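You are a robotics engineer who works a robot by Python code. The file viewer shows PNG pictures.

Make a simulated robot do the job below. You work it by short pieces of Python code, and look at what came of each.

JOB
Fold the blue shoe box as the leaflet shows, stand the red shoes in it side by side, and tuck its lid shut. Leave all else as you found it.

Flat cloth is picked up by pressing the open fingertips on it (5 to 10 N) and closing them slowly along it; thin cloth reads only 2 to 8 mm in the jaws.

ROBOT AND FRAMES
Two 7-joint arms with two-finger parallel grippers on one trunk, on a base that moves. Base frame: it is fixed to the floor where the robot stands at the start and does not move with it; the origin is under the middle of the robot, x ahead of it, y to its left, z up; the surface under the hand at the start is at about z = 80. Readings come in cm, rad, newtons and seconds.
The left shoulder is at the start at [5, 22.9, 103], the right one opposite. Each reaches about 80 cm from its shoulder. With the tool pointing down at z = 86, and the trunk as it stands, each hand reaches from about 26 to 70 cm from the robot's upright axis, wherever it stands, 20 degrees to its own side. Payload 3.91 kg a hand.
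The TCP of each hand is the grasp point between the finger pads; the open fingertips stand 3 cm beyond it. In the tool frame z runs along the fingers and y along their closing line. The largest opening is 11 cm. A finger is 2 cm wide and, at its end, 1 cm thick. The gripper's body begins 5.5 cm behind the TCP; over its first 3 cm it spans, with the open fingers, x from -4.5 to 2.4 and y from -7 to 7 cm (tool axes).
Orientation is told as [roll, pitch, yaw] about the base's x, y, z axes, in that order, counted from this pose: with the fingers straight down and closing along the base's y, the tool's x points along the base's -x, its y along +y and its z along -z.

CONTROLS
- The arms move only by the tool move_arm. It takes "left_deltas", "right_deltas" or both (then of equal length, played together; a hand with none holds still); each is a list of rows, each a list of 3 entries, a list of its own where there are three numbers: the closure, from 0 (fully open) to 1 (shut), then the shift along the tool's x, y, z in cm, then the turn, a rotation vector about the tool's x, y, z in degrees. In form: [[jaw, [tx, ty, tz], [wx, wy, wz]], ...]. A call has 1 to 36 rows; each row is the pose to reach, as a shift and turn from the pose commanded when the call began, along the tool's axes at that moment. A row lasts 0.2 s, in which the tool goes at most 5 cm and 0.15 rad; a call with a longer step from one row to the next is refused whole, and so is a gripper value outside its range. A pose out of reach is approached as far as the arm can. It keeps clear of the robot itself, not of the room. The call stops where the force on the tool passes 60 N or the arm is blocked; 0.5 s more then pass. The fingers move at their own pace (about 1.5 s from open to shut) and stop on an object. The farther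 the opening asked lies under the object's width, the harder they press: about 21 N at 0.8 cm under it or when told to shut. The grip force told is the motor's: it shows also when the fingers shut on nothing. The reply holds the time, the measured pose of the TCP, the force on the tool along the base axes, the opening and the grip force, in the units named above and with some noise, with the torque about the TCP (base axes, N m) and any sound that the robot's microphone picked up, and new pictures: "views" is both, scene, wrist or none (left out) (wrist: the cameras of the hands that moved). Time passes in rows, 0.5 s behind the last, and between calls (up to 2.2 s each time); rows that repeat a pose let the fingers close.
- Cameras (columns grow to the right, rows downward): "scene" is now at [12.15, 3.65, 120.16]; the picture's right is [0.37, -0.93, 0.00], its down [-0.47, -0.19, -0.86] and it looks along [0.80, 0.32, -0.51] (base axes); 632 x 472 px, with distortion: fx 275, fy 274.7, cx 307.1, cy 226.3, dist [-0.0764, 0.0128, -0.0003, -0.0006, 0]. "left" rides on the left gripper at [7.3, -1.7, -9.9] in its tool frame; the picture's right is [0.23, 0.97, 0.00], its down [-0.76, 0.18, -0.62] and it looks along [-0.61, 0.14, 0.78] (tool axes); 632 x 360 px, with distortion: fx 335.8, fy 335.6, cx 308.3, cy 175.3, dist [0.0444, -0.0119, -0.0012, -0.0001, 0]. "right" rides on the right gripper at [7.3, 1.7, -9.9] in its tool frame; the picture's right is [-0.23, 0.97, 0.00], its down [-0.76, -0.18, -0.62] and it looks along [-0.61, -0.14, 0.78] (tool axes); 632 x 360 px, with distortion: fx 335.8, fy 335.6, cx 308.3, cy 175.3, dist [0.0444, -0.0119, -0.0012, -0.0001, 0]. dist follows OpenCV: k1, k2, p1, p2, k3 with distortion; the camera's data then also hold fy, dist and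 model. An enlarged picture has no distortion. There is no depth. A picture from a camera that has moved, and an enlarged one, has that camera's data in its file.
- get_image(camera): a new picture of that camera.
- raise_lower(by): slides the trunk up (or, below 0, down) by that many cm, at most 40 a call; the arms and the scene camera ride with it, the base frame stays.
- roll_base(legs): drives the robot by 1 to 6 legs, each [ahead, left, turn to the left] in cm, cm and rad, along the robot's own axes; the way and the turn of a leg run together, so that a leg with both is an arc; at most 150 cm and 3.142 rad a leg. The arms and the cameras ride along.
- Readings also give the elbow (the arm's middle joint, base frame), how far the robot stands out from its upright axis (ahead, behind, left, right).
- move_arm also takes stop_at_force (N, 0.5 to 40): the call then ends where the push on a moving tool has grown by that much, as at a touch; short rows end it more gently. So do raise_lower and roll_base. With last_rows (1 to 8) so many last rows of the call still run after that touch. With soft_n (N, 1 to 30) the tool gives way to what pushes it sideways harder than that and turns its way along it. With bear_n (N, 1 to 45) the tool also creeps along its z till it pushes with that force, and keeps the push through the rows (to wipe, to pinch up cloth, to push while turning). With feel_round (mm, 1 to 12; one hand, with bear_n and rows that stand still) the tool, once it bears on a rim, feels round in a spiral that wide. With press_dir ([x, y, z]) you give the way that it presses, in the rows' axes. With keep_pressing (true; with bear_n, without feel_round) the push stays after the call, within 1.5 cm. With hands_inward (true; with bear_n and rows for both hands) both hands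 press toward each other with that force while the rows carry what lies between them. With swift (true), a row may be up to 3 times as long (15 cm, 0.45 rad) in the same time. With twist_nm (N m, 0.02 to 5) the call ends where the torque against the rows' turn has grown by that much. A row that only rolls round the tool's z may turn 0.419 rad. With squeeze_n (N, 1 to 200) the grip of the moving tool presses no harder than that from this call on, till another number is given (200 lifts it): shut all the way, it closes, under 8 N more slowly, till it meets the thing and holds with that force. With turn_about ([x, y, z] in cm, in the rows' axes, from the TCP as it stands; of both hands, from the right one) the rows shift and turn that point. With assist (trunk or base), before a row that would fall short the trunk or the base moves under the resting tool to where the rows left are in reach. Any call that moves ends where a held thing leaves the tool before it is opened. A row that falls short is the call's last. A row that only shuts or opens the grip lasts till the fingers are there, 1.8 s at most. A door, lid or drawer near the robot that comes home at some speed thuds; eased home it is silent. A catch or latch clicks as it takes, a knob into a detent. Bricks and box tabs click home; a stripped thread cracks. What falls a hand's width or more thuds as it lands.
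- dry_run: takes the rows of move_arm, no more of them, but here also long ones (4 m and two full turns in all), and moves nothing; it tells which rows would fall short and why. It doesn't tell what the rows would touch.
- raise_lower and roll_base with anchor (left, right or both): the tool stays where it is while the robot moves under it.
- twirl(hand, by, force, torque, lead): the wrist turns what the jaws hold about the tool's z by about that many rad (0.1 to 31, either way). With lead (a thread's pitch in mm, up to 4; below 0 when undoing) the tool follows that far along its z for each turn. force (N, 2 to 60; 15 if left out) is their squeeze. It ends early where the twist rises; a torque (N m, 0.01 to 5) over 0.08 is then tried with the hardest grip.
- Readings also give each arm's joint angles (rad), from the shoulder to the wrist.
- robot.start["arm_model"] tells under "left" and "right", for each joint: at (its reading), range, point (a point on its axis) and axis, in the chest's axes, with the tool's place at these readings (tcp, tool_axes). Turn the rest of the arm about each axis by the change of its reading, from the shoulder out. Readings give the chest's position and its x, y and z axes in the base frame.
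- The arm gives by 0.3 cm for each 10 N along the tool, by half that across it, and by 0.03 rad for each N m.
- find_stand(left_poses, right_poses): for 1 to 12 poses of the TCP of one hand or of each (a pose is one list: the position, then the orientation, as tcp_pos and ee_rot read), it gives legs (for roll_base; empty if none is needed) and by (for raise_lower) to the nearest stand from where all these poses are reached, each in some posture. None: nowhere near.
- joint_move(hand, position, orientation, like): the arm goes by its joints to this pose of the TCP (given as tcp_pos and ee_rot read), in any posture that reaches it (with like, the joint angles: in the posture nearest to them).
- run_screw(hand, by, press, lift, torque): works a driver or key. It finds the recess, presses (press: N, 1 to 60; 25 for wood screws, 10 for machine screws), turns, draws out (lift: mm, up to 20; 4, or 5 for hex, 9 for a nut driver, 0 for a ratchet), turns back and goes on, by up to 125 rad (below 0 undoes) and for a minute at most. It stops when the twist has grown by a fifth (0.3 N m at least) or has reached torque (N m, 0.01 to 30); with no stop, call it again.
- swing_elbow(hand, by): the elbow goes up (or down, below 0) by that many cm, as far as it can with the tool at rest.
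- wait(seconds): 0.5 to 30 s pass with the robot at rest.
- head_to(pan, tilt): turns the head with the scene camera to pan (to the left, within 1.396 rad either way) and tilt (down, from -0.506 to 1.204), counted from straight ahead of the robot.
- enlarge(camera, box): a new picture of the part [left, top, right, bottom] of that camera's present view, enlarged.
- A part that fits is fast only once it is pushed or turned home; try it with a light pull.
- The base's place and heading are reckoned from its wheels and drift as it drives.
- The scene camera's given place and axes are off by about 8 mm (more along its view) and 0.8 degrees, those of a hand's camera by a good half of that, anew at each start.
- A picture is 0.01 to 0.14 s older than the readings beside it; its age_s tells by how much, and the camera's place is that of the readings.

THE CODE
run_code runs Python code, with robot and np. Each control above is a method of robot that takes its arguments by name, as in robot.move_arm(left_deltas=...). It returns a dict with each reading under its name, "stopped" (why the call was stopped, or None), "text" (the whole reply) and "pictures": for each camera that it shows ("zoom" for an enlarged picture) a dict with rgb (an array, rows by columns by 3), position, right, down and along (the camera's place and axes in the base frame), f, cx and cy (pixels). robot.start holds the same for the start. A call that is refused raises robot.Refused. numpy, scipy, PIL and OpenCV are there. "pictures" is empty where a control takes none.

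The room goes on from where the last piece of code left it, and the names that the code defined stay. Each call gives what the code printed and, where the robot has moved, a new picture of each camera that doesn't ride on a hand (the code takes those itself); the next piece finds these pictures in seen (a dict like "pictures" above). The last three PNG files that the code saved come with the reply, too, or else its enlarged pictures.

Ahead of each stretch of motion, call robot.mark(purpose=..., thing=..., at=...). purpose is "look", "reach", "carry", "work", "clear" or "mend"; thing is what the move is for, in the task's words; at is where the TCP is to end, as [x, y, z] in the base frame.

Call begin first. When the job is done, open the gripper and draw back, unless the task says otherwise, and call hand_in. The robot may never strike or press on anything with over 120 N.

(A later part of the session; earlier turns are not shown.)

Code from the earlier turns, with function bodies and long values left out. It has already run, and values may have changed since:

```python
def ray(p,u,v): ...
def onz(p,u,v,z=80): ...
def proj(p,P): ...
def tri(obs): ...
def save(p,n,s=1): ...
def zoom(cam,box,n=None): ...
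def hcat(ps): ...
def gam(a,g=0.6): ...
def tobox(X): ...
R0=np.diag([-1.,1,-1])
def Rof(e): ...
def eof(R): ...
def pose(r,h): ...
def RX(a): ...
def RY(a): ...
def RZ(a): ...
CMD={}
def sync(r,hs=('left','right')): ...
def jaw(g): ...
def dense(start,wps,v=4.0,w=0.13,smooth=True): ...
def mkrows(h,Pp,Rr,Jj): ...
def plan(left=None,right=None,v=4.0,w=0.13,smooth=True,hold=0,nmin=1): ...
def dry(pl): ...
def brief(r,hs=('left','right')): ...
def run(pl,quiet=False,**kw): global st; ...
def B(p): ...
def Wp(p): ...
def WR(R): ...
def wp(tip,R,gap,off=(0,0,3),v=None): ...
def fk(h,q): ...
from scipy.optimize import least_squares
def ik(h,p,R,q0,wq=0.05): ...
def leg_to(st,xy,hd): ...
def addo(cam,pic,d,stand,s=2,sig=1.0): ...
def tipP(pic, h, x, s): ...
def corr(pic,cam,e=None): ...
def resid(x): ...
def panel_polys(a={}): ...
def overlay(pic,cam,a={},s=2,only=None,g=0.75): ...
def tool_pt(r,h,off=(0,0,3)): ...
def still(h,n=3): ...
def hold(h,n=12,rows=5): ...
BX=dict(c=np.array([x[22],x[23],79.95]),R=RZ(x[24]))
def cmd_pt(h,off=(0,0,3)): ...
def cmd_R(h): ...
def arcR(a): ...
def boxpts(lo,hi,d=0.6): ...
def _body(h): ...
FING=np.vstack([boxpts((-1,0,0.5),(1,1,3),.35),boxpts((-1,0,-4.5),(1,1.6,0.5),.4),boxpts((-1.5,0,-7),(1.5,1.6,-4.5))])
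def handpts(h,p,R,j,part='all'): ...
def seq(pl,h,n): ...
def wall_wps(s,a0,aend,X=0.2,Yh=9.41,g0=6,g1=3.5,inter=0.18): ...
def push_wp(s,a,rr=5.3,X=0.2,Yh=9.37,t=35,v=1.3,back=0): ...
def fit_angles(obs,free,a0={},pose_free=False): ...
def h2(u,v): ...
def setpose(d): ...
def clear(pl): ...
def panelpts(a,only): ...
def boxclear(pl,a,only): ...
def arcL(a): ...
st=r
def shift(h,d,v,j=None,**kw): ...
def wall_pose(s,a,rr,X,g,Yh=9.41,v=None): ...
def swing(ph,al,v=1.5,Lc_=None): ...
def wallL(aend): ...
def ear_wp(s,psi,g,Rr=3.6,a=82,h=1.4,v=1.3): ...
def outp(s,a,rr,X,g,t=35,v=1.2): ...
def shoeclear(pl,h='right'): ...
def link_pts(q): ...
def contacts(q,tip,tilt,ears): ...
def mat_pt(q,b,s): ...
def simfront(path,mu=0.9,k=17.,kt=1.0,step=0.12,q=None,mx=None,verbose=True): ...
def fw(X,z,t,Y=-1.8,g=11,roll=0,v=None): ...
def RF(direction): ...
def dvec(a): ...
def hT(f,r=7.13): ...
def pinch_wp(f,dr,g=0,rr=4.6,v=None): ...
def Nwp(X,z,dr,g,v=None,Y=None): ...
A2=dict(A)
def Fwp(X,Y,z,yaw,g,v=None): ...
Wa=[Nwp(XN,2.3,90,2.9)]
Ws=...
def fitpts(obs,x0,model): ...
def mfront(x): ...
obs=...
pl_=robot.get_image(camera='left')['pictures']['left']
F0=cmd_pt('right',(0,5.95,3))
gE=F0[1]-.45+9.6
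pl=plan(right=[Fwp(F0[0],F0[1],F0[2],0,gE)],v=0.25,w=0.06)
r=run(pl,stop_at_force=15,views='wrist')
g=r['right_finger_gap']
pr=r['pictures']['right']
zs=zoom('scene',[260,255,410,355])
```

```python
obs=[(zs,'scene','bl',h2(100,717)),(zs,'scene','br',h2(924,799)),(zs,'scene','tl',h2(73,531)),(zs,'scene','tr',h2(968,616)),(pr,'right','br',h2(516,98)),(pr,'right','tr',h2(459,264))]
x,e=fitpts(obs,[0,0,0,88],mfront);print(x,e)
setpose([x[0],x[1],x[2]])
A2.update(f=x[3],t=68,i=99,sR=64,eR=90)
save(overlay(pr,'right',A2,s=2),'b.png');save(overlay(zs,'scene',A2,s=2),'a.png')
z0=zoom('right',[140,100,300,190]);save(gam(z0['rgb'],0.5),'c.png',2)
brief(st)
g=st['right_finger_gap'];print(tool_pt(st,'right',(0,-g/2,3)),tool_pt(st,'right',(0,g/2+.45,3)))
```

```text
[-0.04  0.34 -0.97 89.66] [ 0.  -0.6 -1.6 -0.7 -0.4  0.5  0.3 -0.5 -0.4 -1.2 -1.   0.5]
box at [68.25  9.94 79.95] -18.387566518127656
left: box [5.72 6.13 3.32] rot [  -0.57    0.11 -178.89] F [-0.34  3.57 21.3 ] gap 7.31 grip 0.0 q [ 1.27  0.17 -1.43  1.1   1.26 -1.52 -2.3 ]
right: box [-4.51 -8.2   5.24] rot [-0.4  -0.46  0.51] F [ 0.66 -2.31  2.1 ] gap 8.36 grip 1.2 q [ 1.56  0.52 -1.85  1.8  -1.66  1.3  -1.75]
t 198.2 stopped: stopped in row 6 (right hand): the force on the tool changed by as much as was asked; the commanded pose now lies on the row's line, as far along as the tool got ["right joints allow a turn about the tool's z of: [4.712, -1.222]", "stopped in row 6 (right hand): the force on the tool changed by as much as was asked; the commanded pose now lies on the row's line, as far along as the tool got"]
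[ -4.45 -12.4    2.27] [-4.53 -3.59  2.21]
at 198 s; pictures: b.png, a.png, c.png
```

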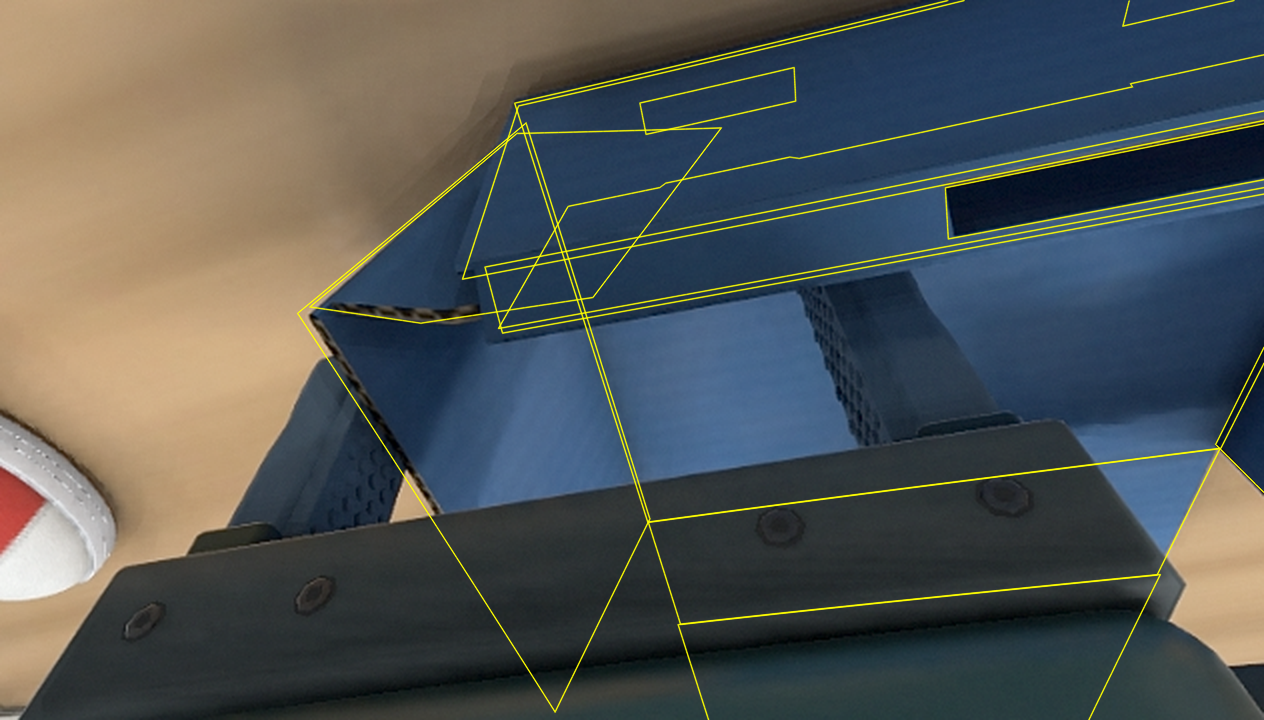

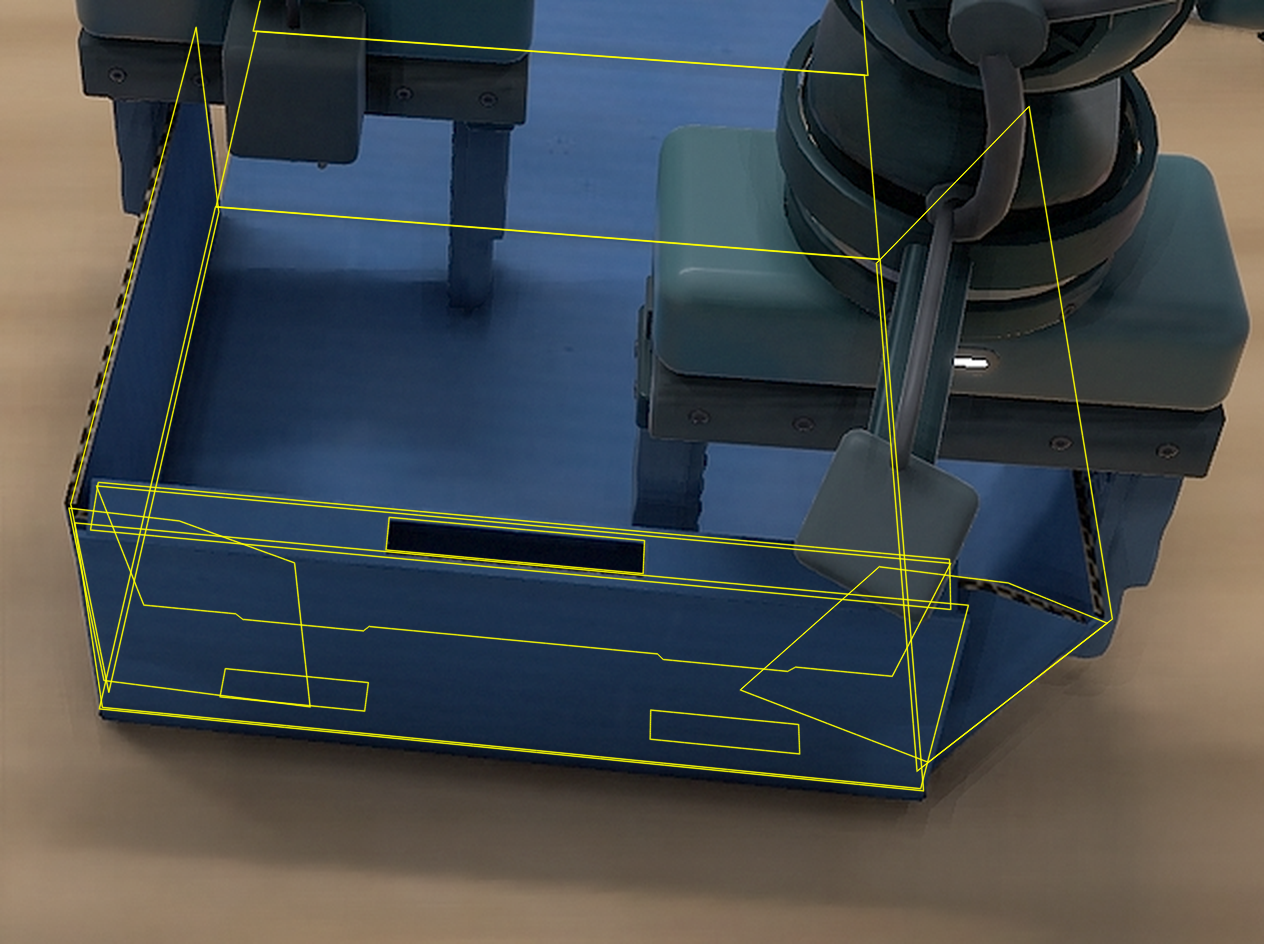

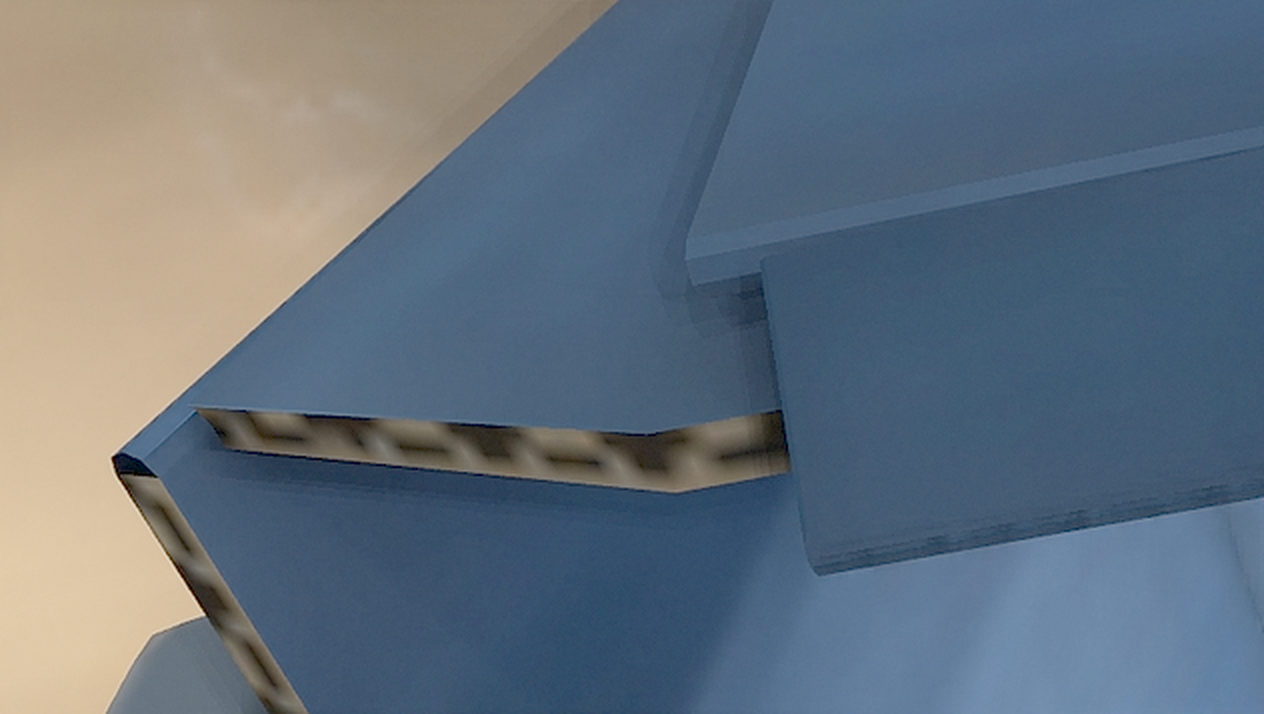

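```python
sync(st,('right',));CMD['right'][2]=jaw(8.36)
def Owp(X,Yn,z,g,v=None): return wp((X,Yn,z),R0,g,off=(0,-g/2,3),v=v)   # outer finger's pad
def topz(Yn): return np.sqrt(7.17**2-(-Yn-9.55)**2)
Wb=[Owp(-3.6,-12.55,2.6,8.5,v=0.6),Owp(-2.6,-12.5,3.3,8.5,v=0.6),Owp(-2.65,-11.5,3.75,8.0),Owp(-2.7,-10.5,3.95,7.5),Owp(-2.75,-9.6,4.0,7.0)]
pl=plan(right=Wb,v=0.3,w=0.06);dry(pl);clear(pl)
robot.mark(purpose='work',thing='right side wall of the blue shoe box',at=pl['right'][1][0].tolist())
r=run(pl,stop_at_force=16,views='wrist')
g=r['right_finger_gap'];print(tool_pt(r,'right',(0,-g/2,3)),tool_pt(r,'right',(0,g/2+.45,3)));brief(r,('left',))
pr=r['pictures']['right'];zs=zoom('scene',[260,255,410,355])
A2.update(f=88,t=72,i=68,sR=89,eR=90)
save(overlay(pr,'right',A2,s=2),'b.png');save(gam(zs['rgb'],0.6),'c.png',2)
```

```text
12 rows: every row is in reach
hand-hand [6.3 5.9 5.5 5.3 5.1 5.  4.8 4.7 4.5 4.4 4.3 4.2] 
lowest L,R [0.25 2.41] left to neighbour 11.6
right: box [-2.61 -6.1   7.  ] rot [0.23 0.06 0.91] F [ 3.13 -4.33  0.4 ] gap 7.04 grip 1.3 q [ 1.57  0.45 -1.81  1.7  -1.59  1.33 -1.81]
t 201.1 stopped: None ["right joints allow a turn about the tool's z of: [4.712, -1.047]"]
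[-2.55 -9.61  3.99] [-2.67 -2.12  4.02]
left: box [5.71 6.11 3.32] rot [  -0.63    0.29 -178.84] F [-1.67  4.4  21.4 ] gap 7.3 grip 0.0 q [ 1.27  0.17 -1.43  1.1   1.26 -1.52 -2.3 ]
t 201.1 stopped: None ["right joints allow a turn about the tool's z of: [4.712, -1.047]"]
at 201 s; pictures: scene, b.png, c.png
```

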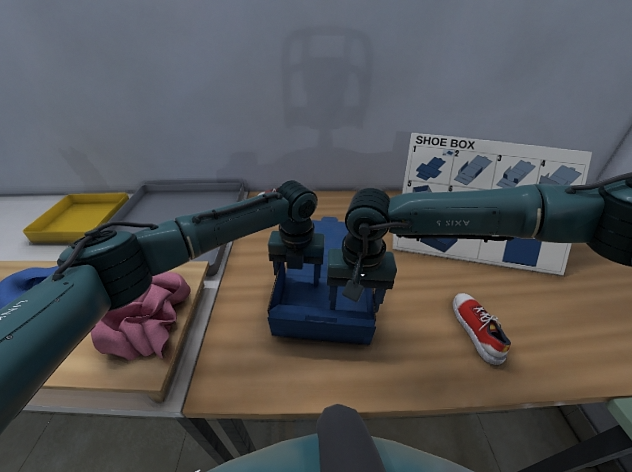

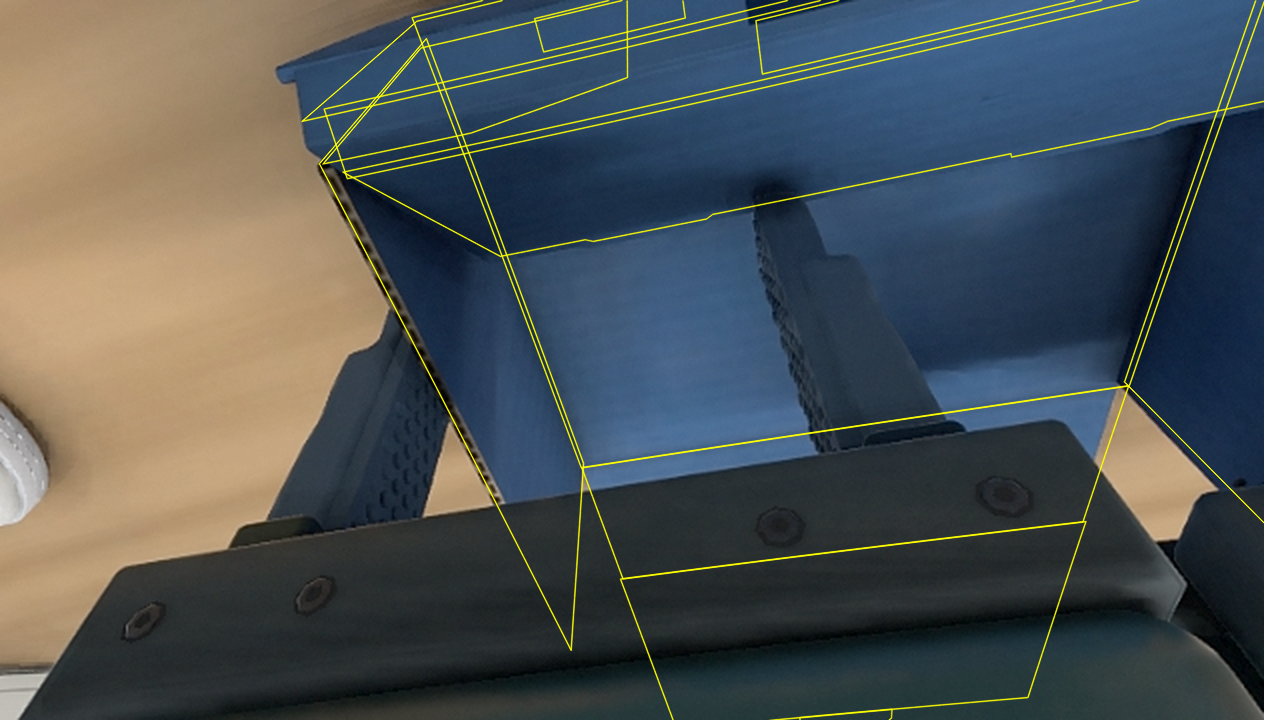

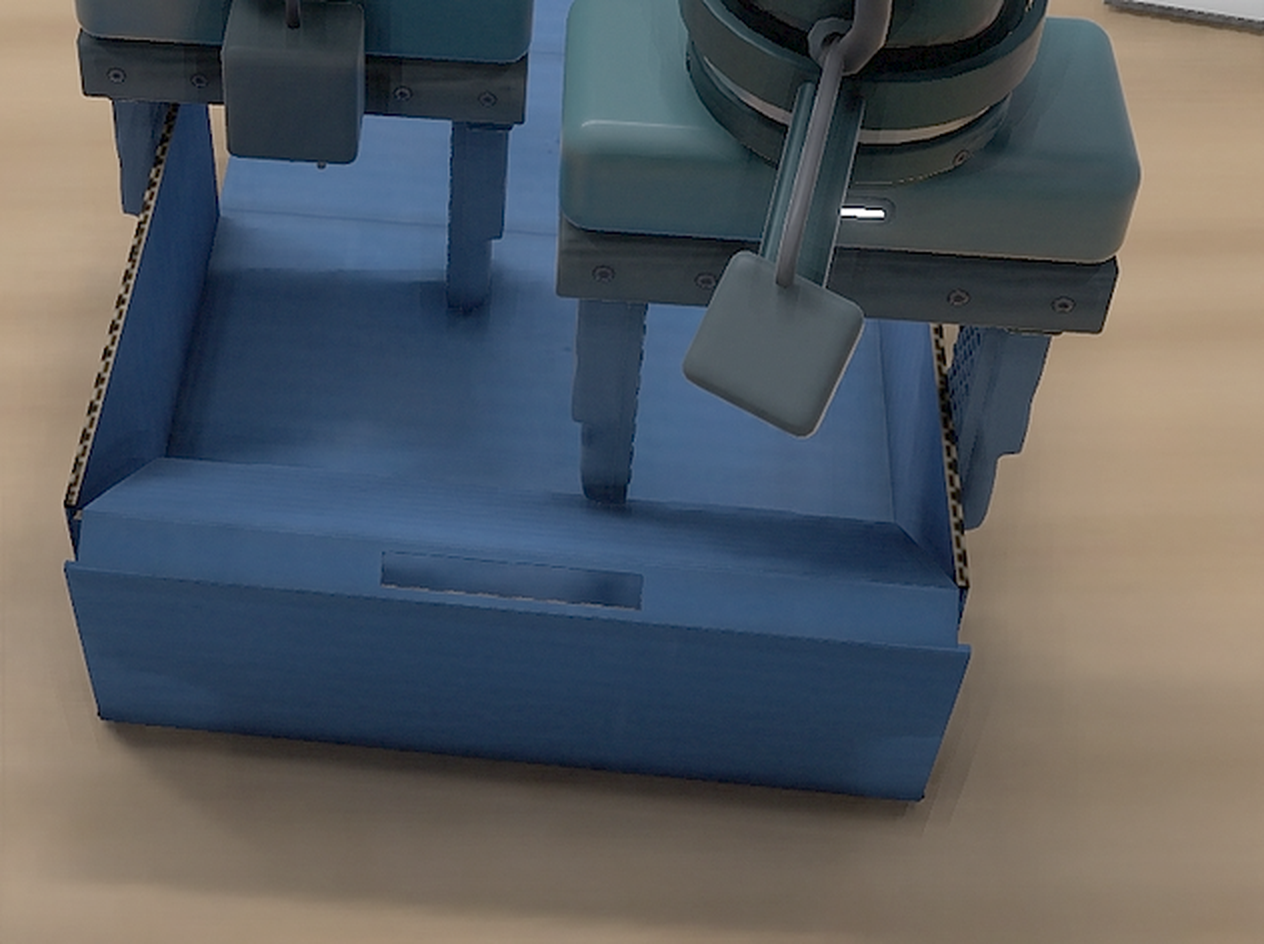

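```python
Wc=[Owp(-3.1,-9.72,2.95,7.1),Owp(-3.9,-9.72,2.05,7.1),Owp(-4.9,-9.7,1.6,7.1),Owp(-5.5,-9.68,1.45,7.1)]
CMD['right'][2]=jaw(7.0)
Wc=[Owp(-3.1,-9.72,2.95,7.0),Owp(-3.9,-9.72,2.05,7.0),Owp(-4.9,-9.7,1.6,7.0),Owp(-5.5,-9.68,1.45,7.0)]
pl=plan(right=Wc,v=0.4,w=0.06);dry(pl);clear(pl)
robot.mark(purpose='work',thing='inner wall of the blue shoe box',at=pl['right'][1][0].tolist())
r=run(pl,stop_at_force=16,views='wrist')
g=r['right_finger_gap'];print(tool_pt(r,'right',(0,-g/2,3)),tool_pt(r,'right',(0,g/2+.45,3)));brief(r,('left',))
pr=r['pictures']['right'];zs=zoom('scene',[260,255,410,355])
A2.update(f=90,t=85,i=92,sR=89,eR=90)
save(overlay(pr,'right',A2,s=2),'b.png');save(gam(zs['rgb'],0.6),'c.png',2)
```

```text
11 rows: every row is in reach
hand-hand [4.3 4.4 4.5 4.7 4.9 5.  5.2 5.4 5.6 5.8 6. ] 
lowest L,R [0.25 1.45] left to neighbour 11.6
right: box [-5.56 -5.97  4.49] rot [0.29 0.11 1.14] F [ 1.8  -0.67  0.3 ] gap 6.94 grip 0.4 q [ 1.53  0.46 -1.84  1.79 -1.67  1.29 -1.72]
t 203.8 stopped: None ["right joints allow a turn about the tool's z of: [4.712, -1.222]"]
[-5.5  -9.42  1.47] [-5.64 -2.03  1.51]
left: box [5.71 6.11 3.32] rot [  -0.63    0.29 -178.84] F [-0.82  3.73 20.8 ] gap 7.31 grip 0.0 q [ 1.27  0.17 -1.43  1.1   1.26 -1.52 -2.3 ]
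t 203.8 stopped: None ["right joints allow a turn about the tool's z of: [4.712, -1.222]"]
at 204 s; pictures: scene, b.png, c.png
```

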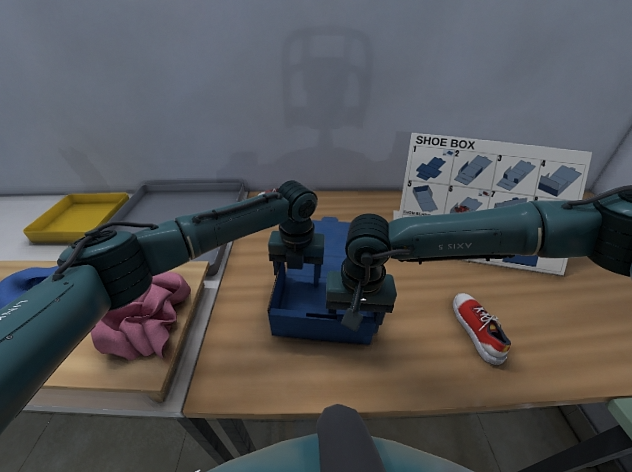

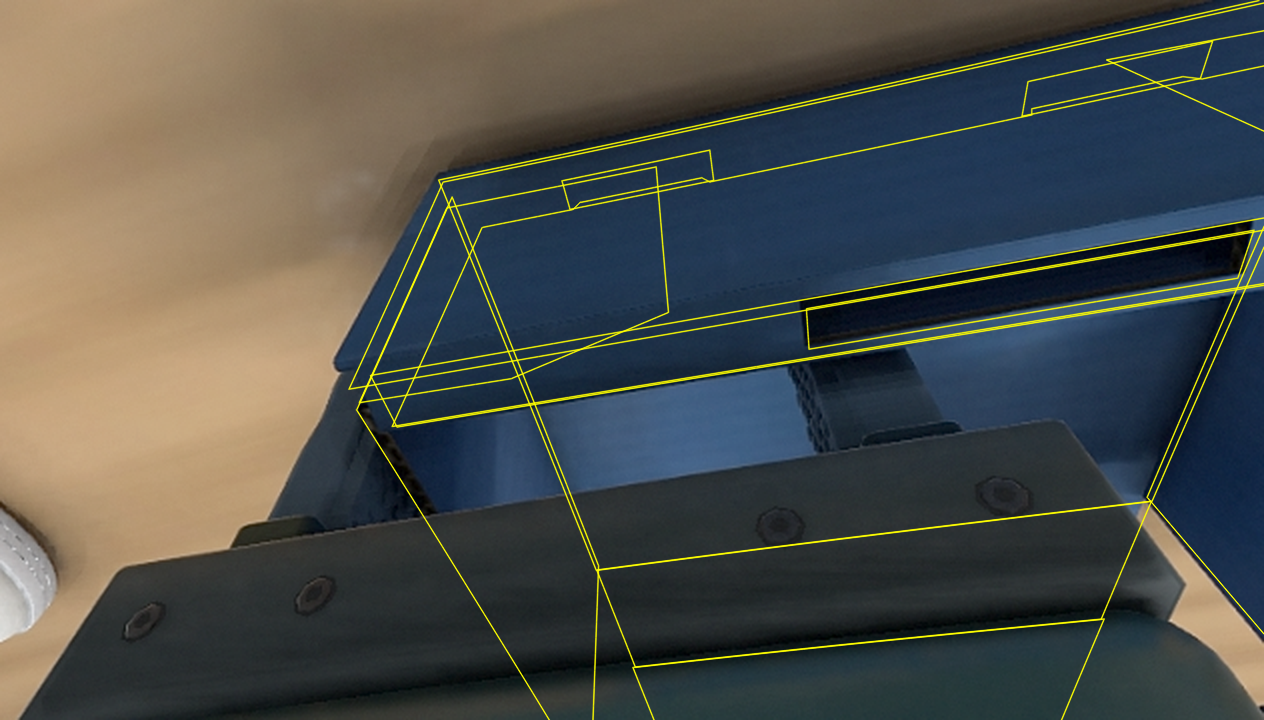

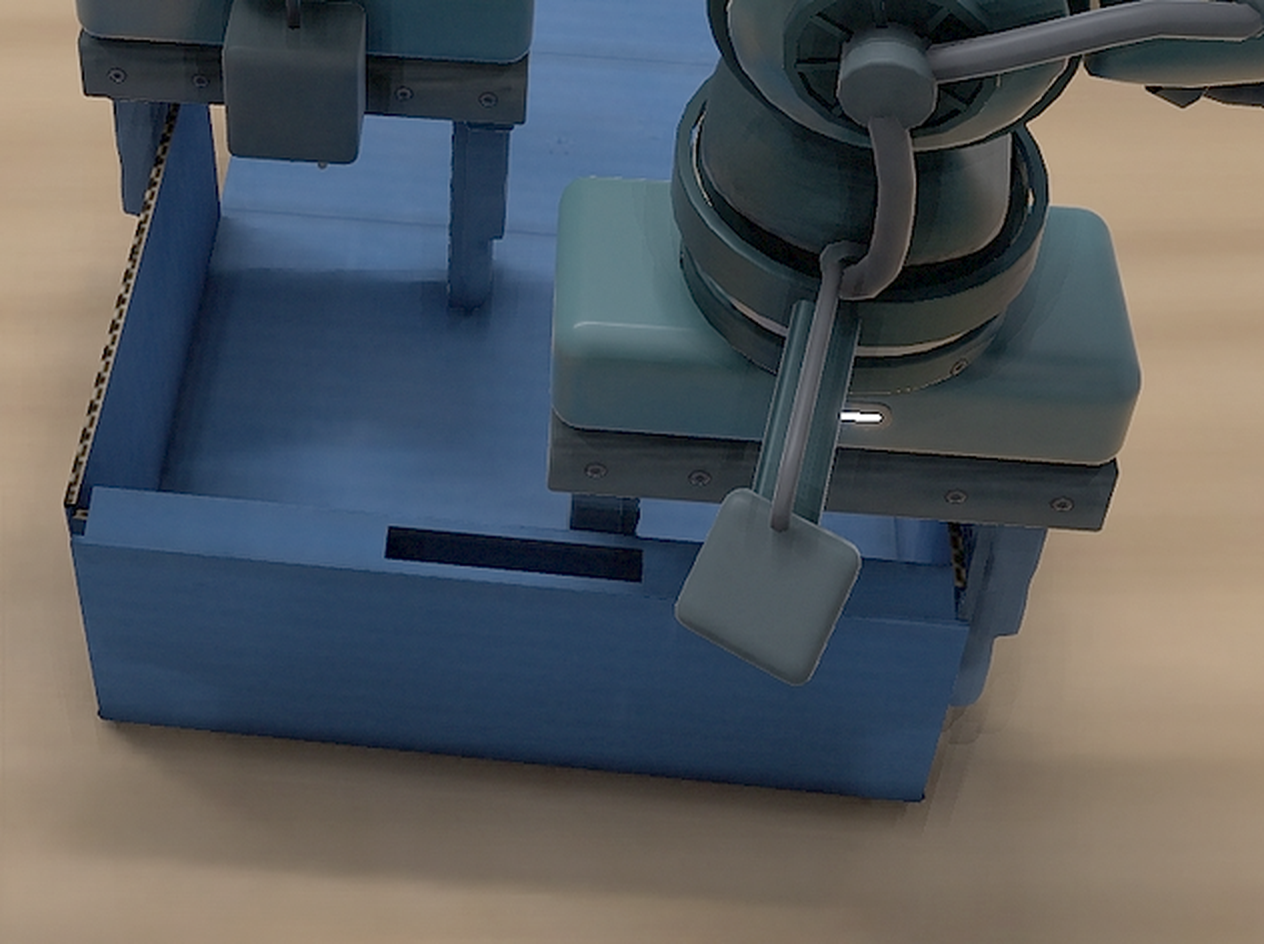

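```python
pl=plan(right=[Owp(-5.8,-9.75,1.4,7.0),Owp(-5.95,-9.75,1.0,7.0)],v=0.15,w=0.06)
robot.mark(purpose='work',thing='inner wall tabs of the blue shoe box',at=pl['right'][1][0].tolist())
r=run(pl,stop_at_force=12,views='wrist')
g=r['right_finger_gap'];print(tool_pt(r,'right',(0,-g/2,3)),tool_pt(r,'right',(0,g/2+.45,3)));brief(r,('left',))
pr=r['pictures']['right'];zs=zoom('scene',[260,255,410,355])
A2.update(f=90,t=90,i=90,sR=90,eR=90,sL=90,eL=90)
save(overlay(pr,'right',A2,s=2),'b.png');save(gam(zs['rgb'],0.6),'c.png',2)
```

```text
right: box [-5.83 -6.11  4.18] rot [0.52 0.23 0.86] F [2.21 0.95 2.  ] gap 6.93 grip 0.2 q [ 1.52  0.47 -1.85  1.8  -1.68  1.28 -1.71]
t 205.1 stopped: None ["right joints allow a turn about the tool's z of: [4.712, -1.222]"]
[-5.79 -9.55  1.15] [-5.9  -2.17  1.22]
left: box [5.71 6.11 3.32] rot [  -0.63    0.29 -178.84] F [-1.45  2.15 20.4 ] gap 7.31 grip 0.0 q [ 1.27  0.17 -1.43  1.1   1.26 -1.52 -2.3 ]
t 205.1 stopped: None ["right joints allow a turn about the tool's z of: [4.712, -1.222]"]
at 205 s; pictures: scene, b.png, c.png
```

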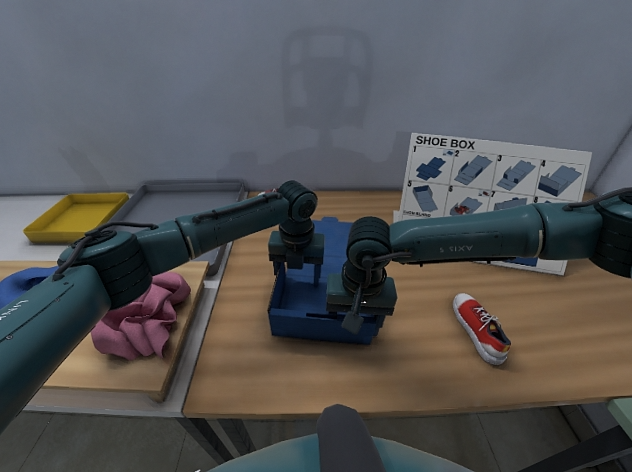

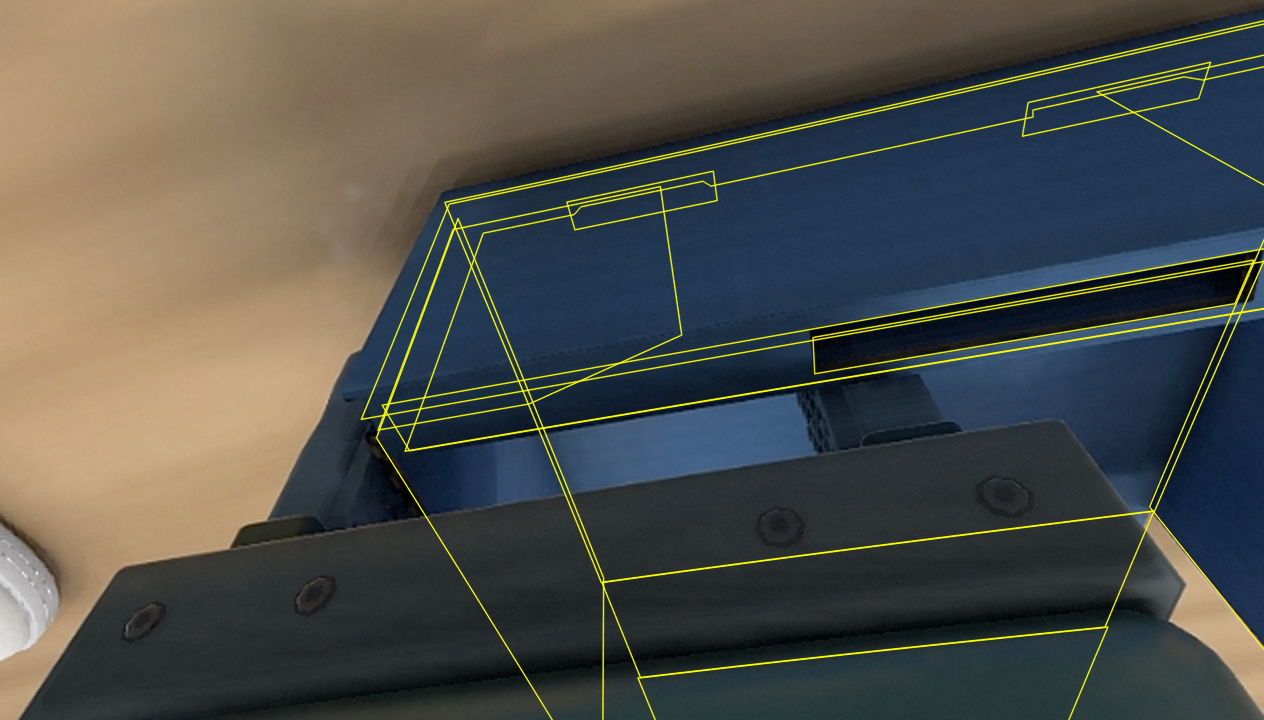

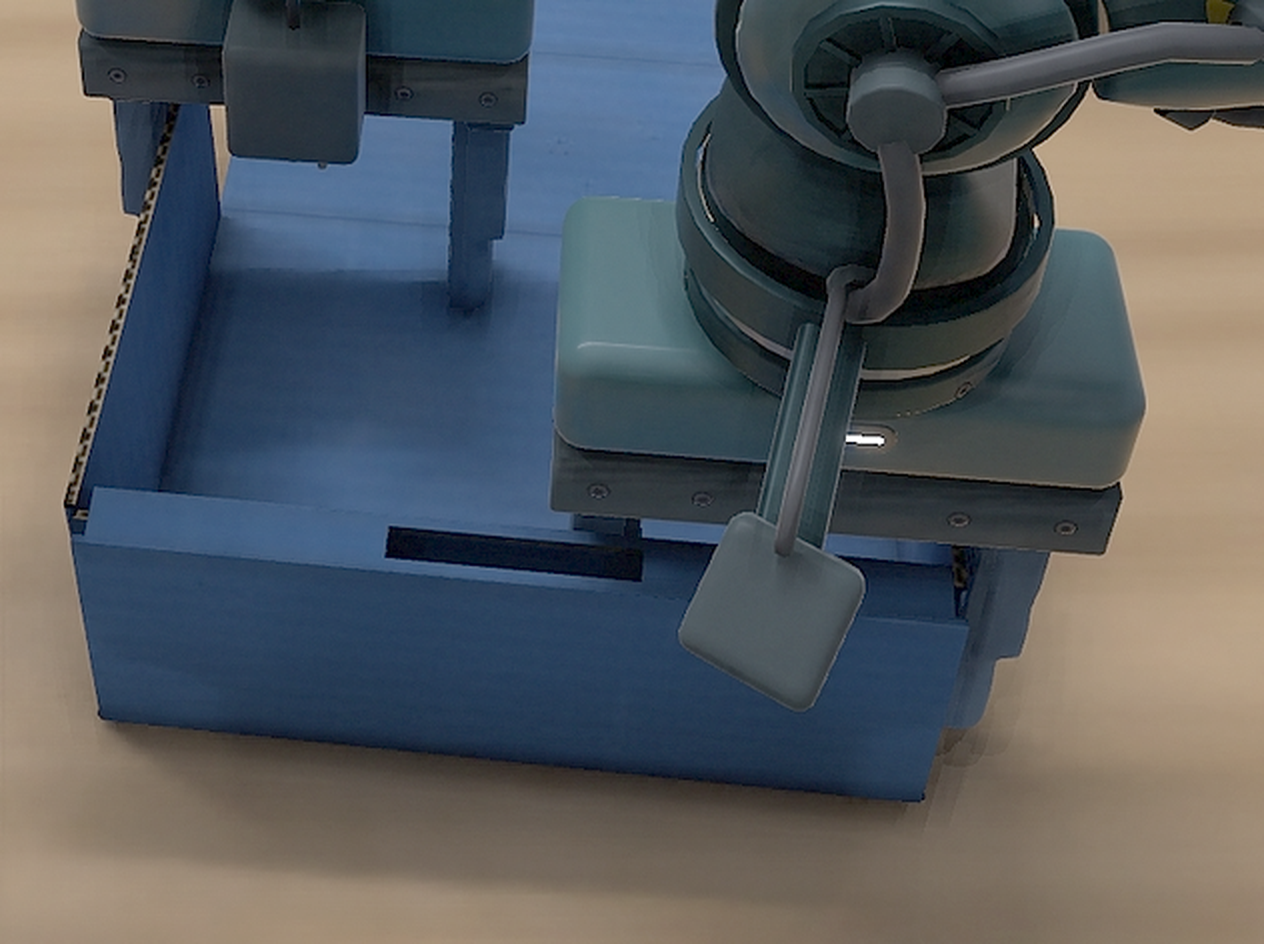

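```python
print(st['text'])
for z in np.unique(np.round(FING[:,2],1)): 
    m=np.abs(FING[:,2]-z)<0.06;print(z,FING[m,0].min(),FING[m,0].max(),FING[m,1].min(),FING[m,1].max())
def mtop(x):
    M=mfront([x[0],x[1],x[2],x[3]])
    f,t=x[3],x[4];H=np.array([-7.87,0,.125])+7.13*dvec(f);n=np.array([-np.sin(np.radians(f+t)),0,-np.cos(np.radians(f+t))])*.125
    for k,(d,y) in dict(il=(1.0,9.05),ir=(1.0,-9.05),s1=(.15,2.71),s2=(.83,2.71),s3=(.15,-2.71),s4=(.83,-2.71)).items():
        M[k]=RZ(x[2])@(H+d*dvec(f+t)+n+[0,y,0])+[x[0],x[1],0]
    return M
obs=[(zs,'scene','bl',h2(99,717)),(zs,'scene','br',h2(924,800)),(zs,'scene','tl',h2(72,540)),(zs,'scene','tr',h2(968,625)),(pr,'right','br',h2(443,192)),(pr,'right','tr',h2(342,394)),
 (zs,'scene','il',h2(93,487)),(zs,'scene','s1',h2(385,557)),(zs,'scene','s2',h2(388,527)),(zs,'scene','s3',h2(641,581)),(pr,'right','s3',h2(809,331)),(pr,'right','s4',h2(813,378))]
print(fitpts(obs,[0,0,0,88,80],mtop))
```

```text
time: 205.1
left_tcp_pos: [75.6, 13.94, 83.27]
left_ee_rot: [-0.011, 0.005, 2.841]
left_ft_force: [-0.7, 2.5, 20.4]
left_still pressing with: 20
left_moment: [-0.74, 0.31, -0.09]
left_finger_gap: 7.31
left_gripper_force: 0.0
left_joint angles: [1.269, 0.171, -1.429, 1.103, 1.258, -1.522, -2.299]
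left_elbow: [61.81, 40.24, 104.5]
right_tcp_pos: [60.79, 5.98, 84.13]
right_ee_rot: [0.009, 0.004, -0.306]
right_ft_force: [2.4, 0.2, 2.0]
right_moment: [0.05, 0.01, -0.1]
right_finger_gap: 6.93
right_gripper_force: 0.2
right_joint angles: [1.524, 0.468, -1.848, 1.799, -1.676, 1.283, -1.707]
right_elbow: [46.87, -19.49, 111.37]
right joints allow a turn about the tool's z of: [4.712, -1.222]
trunk travel left (down, up): [-35.4, 14.9]
robot x, y, heading: [21.87, 22.06, -0.224]
stands out: [64.3, 29.5, 32.9, 41.4]
chest position: [21.9, 22.4, 113.45]
chest axes: [[0.9751, -0.2219, 0.0018], [0.2219, 0.9751, -0.0003], [-0.0017, 0.0007, 1.0]]
head pan, tilt: [-0.002, 0.649]
-7.0 -1.5 1.5 0.0 1.6
-6.5 -1.5 1.5 0.0 1.6
-6.0 -1.5 1.5 0.0 1.6
-5.5 -1.5 1.5 0.0 1.6
-5.0 -1.5 1.5 0.0 1.6
-4.5 -1.5 1.5 0.0 1.6
-4.1 -1.0 1.0 0.0 1.6
-3.7 -1.0 1.0 0.0 1.6
-3.3 -1.0 1.0 0.0 1.6
-3.0 -1.0 1.0 0.0 1.6
-2.6 -1.0 1.0 0.0 1.6
-2.2 -1.0 1.0 0.0 1.6
-1.8 -1.0 1.0 0.0 1.6
-1.4 -1.0 1.0 0.0 1.6
-1.0 -1.0 1.0 0.0 1.6
-0.7 -1.0 1.0 0.0 1.6
-0.3 -1.0 1.0 0.0 1.6
0.1 -1.0 1.0 0.0 1.6
0.5 -1.0 1.0 0.0 1.6
0.8 -1.0 1.0 0.0 1.0
1.1 -1.0 1.0 0.0 1.0
1.4 -1.0 1.0 0.0 1.0
1.8 -1.0 1.0 0.0 1.0
2.1 -1.0 1.0 0.0 1.0
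2.4 -1.0 1.0 0.0 1.0
2.7 -1.0 1.0 0.0 1.0
3.0 -1.0 1.0 0.0 1.0
(array([-0.05, -0.06, -0.08, 88.23, 75.11]), array([ 1.1,  0.2, -0.6,  0.3, -0.1,  0.5,  1.8,  0.4, -0.3,  0.4,  0.6, -0.3,  1.9,  1.1,  0.4, -0.4,  0.6, -1.4,  1.9, -0.3,  1.7,  0. ,  2.3, -0.7]))
at 205 s; pictures: none, as the robot has not moved
```

```python
print(cmd_pt('right',(0,-3.5,3)),tool_pt(st,'right',(0,-6.93/2,3)))
CMD['right'][0]=CMD['right'][0]+BX['R']@np.array([0.1,0.2,0.1])
def Rwp(X,rho,s,g,v=None,Yw=-9.58): return wp((X,Yw,7.3),RX(-rho)@R0,g,off=(0,-g/2,3-s),v=v)
Wd=[Rwp(-5.85,8,5.6,6.0),Rwp(-5.85,17,4.9,5.1),Rwp(-5.85,25,4.3,4.5),Rwp(-5.85,25,5.1,4.5,v=0.2)]
pl=plan(right=Wd,v=0.6,w=0.06);dry(pl);clear(pl)
for p_,R_,j_ in seq(pl,'right',0):
    g=11*(1-j_);print(B(p_+R_@np.array([0,g/2+1,3])),B(p_+R_@np.array([0,5.2,-5.5])),round(g,1))
```

```text
[-5.95 -9.75  1.  ] [-5.79 -9.55  1.15]
12 rows: every row is in reach
hand-hand [5.7 5.2 4.7 4.2 3.7 3.2 2.9 2.6 2.7 2.7 2.7 2.8] 
lowest L,R [0.25 0.35] left to neighbour 11.6
[-5.85 -2.33  0.93] [-5.85 -0.95  9.36] 6.6
[-5.85 -3.08  0.82] [-5.85 -1.03  9.14] 6.2
[-5.85 -3.77  0.76] [-5.85 -1.08  8.92] 5.8
[-5.85 -4.42  0.76] [-5.85 -1.11  8.72] 5.5
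[-5.85 -5.03  0.81] [-5.85 -1.12  8.53] 5.2
[-5.85 -5.57  0.91] [-5.85 -1.1   8.35] 4.9
[-5.85 -6.07  1.05] [-5.85 -1.08  8.18] 4.7
[-5.85 -6.44  1.08] [-5.85 -1.08  7.96] 4.5
[-5.85 -6.54  1.03] [-5.85 -1.18  7.91] 4.5
[-5.85 -6.63  0.9 ] [-5.85 -1.28  7.78] 4.5
[-5.85 -6.71  0.68] [-5.85 -1.35  7.56] 4.5
[-5.85 -6.75  0.35] [-5.85 -1.39  7.23] 4.5
at 205 s; pictures: scene
```

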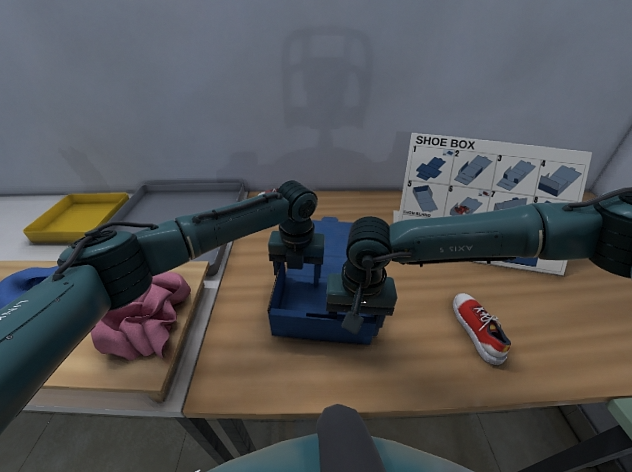

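```python
Wd=[Rwp(-5.85,9,5.5,6.0),Rwp(-5.85,18,4.7,5.1),Rwp(-5.85,27,3.9,4.5),Rwp(-5.85,27,5.05,4.5,v=0.2)]
pl=plan(right=Wd,v=0.6,w=0.07,smooth=False);clear(pl)
robot.mark(purpose='work',thing='top strip of the blue shoe box',at=pl['right'][1][0].tolist())
r=run(pl,stop_at_force=14,views='wrist')
g=r['right_finger_gap'];print(tool_pt(r,'right',(0,g/2+1,3)),tool_pt(r,'right',(0,5.2,-5.5)));brief(r,('left',))
pr=r['pictures']['right'];zs=zoom('scene',[260,255,410,355])
save(overlay(pr,'right',A2,s=2),'b.png');save(gam(zs['rgb'],0.6),'c.png',2)
```

```text
hand-hand [5.5 5.  4.4 3.8 3.2 2.8 2.3 2.3 2.3 2.4 2.4 2.4 2.5] 
lowest L,R [0.25 0.3 ] left to neighbour 11.6
right: box [-5.74 -8.2   5.02] rot [-25.67   0.29   0.74] F [0.73 0.35 2.2 ] gap 4.55 grip 0.1 q [ 1.59  0.23 -1.96  1.64 -1.61  1.64 -1.65]
t 208.5 stopped: stopped in row 13 (right hand): the force on the tool changed by as much as was asked; the commanded pose now lies on the row's line, as far along as the tool got ["right joints allow a turn about the tool's z of: [4.712, -1.222]", 'heard: click, click', "stopped in row 13 (right hand): the force on the tool changed by as much as was asked; the commanded pose now lies on the row's line, as far along as the tool got"]
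[-5.79 -6.55  0.9 ] [-5.82 -1.13  7.72]
left: box [5.7  6.11 3.32] rot [  -0.63    0.29 -178.84] F [-1.67  3.45 20.6 ] gap 7.31 grip 0.1 q [ 1.27  0.17 -1.43  1.1   1.26 -1.52 -2.3 ]
t 208.5 stopped: stopped in row 13 (right hand): the force on the tool changed by as much as was asked; the commanded pose now lies on the row's line, as far along as the tool got ["right joints allow a turn about the tool's z of: [4.712, -1.222]", 'heard: click, click', "stopped in row 13 (right hand): the force on the tool changed by as much as was asked; the commanded pose now lies on the row's line, as far along as the tool got"]
at 208 s; pictures: scene, b.png, c.png
```

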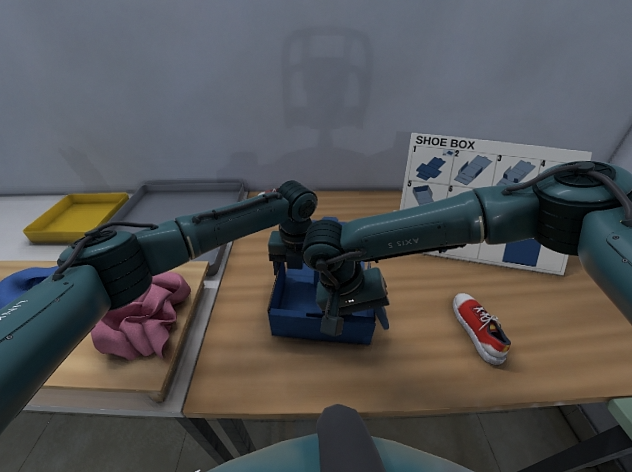

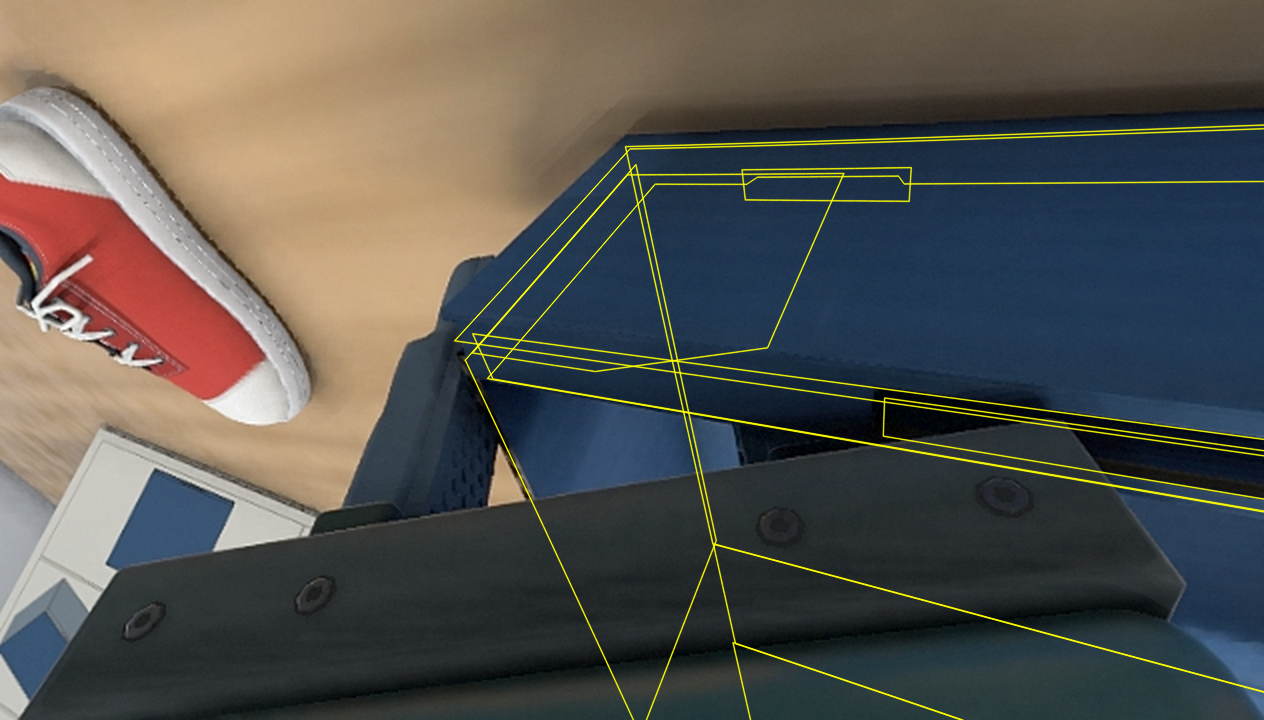

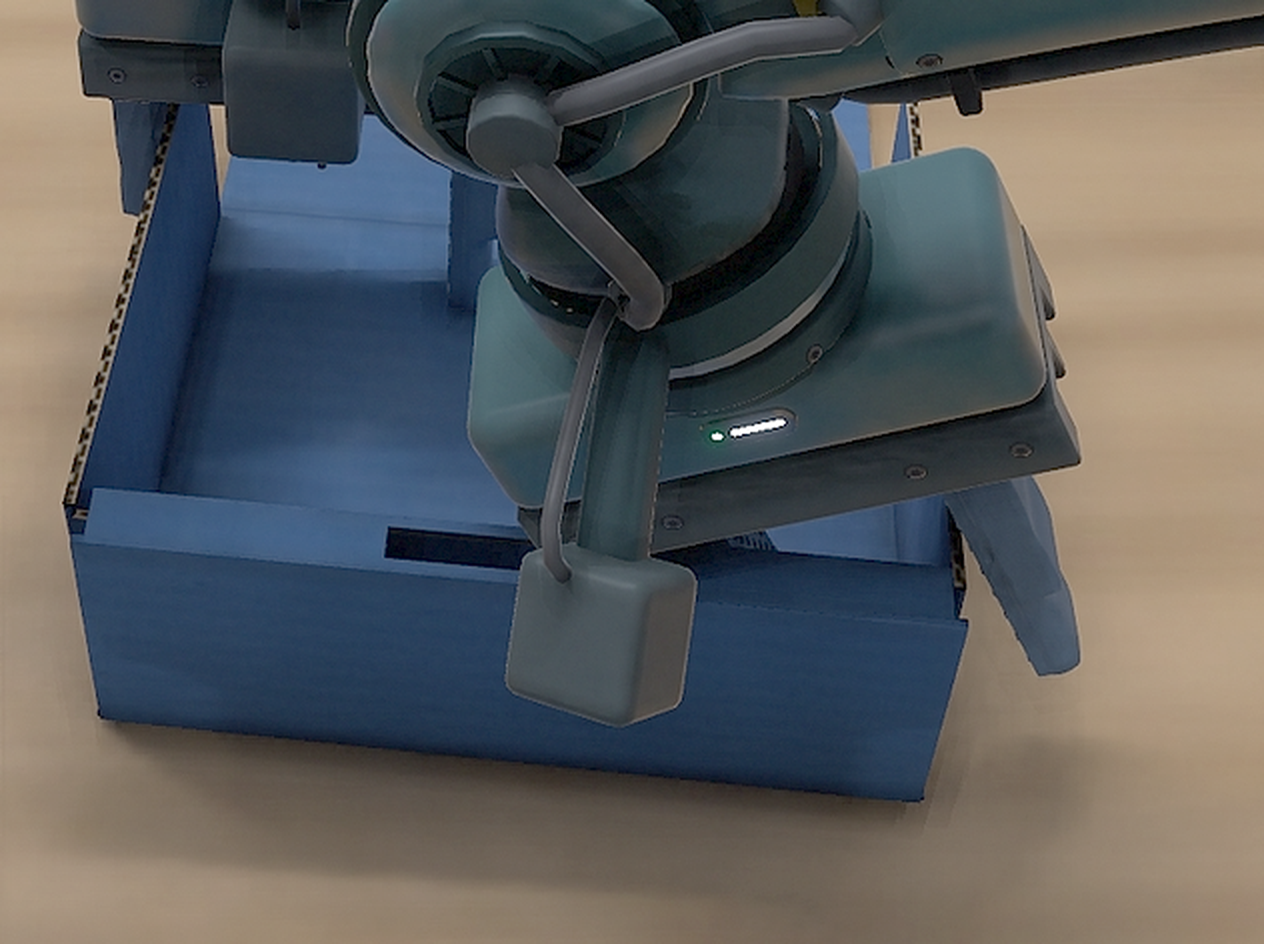

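```python
zs=zoom('scene',[435,280,535,375]);save(zs,'a.png',2)
zr=zoom('right',[0,30,180,230]);save(zr,'b.png',2)
print(zs['rgb'].shape,zr['rgb'].shape)
```

```text
(472, 632, 3) (357, 632, 3)
at 208 s; pictures: a.png, b.png
```

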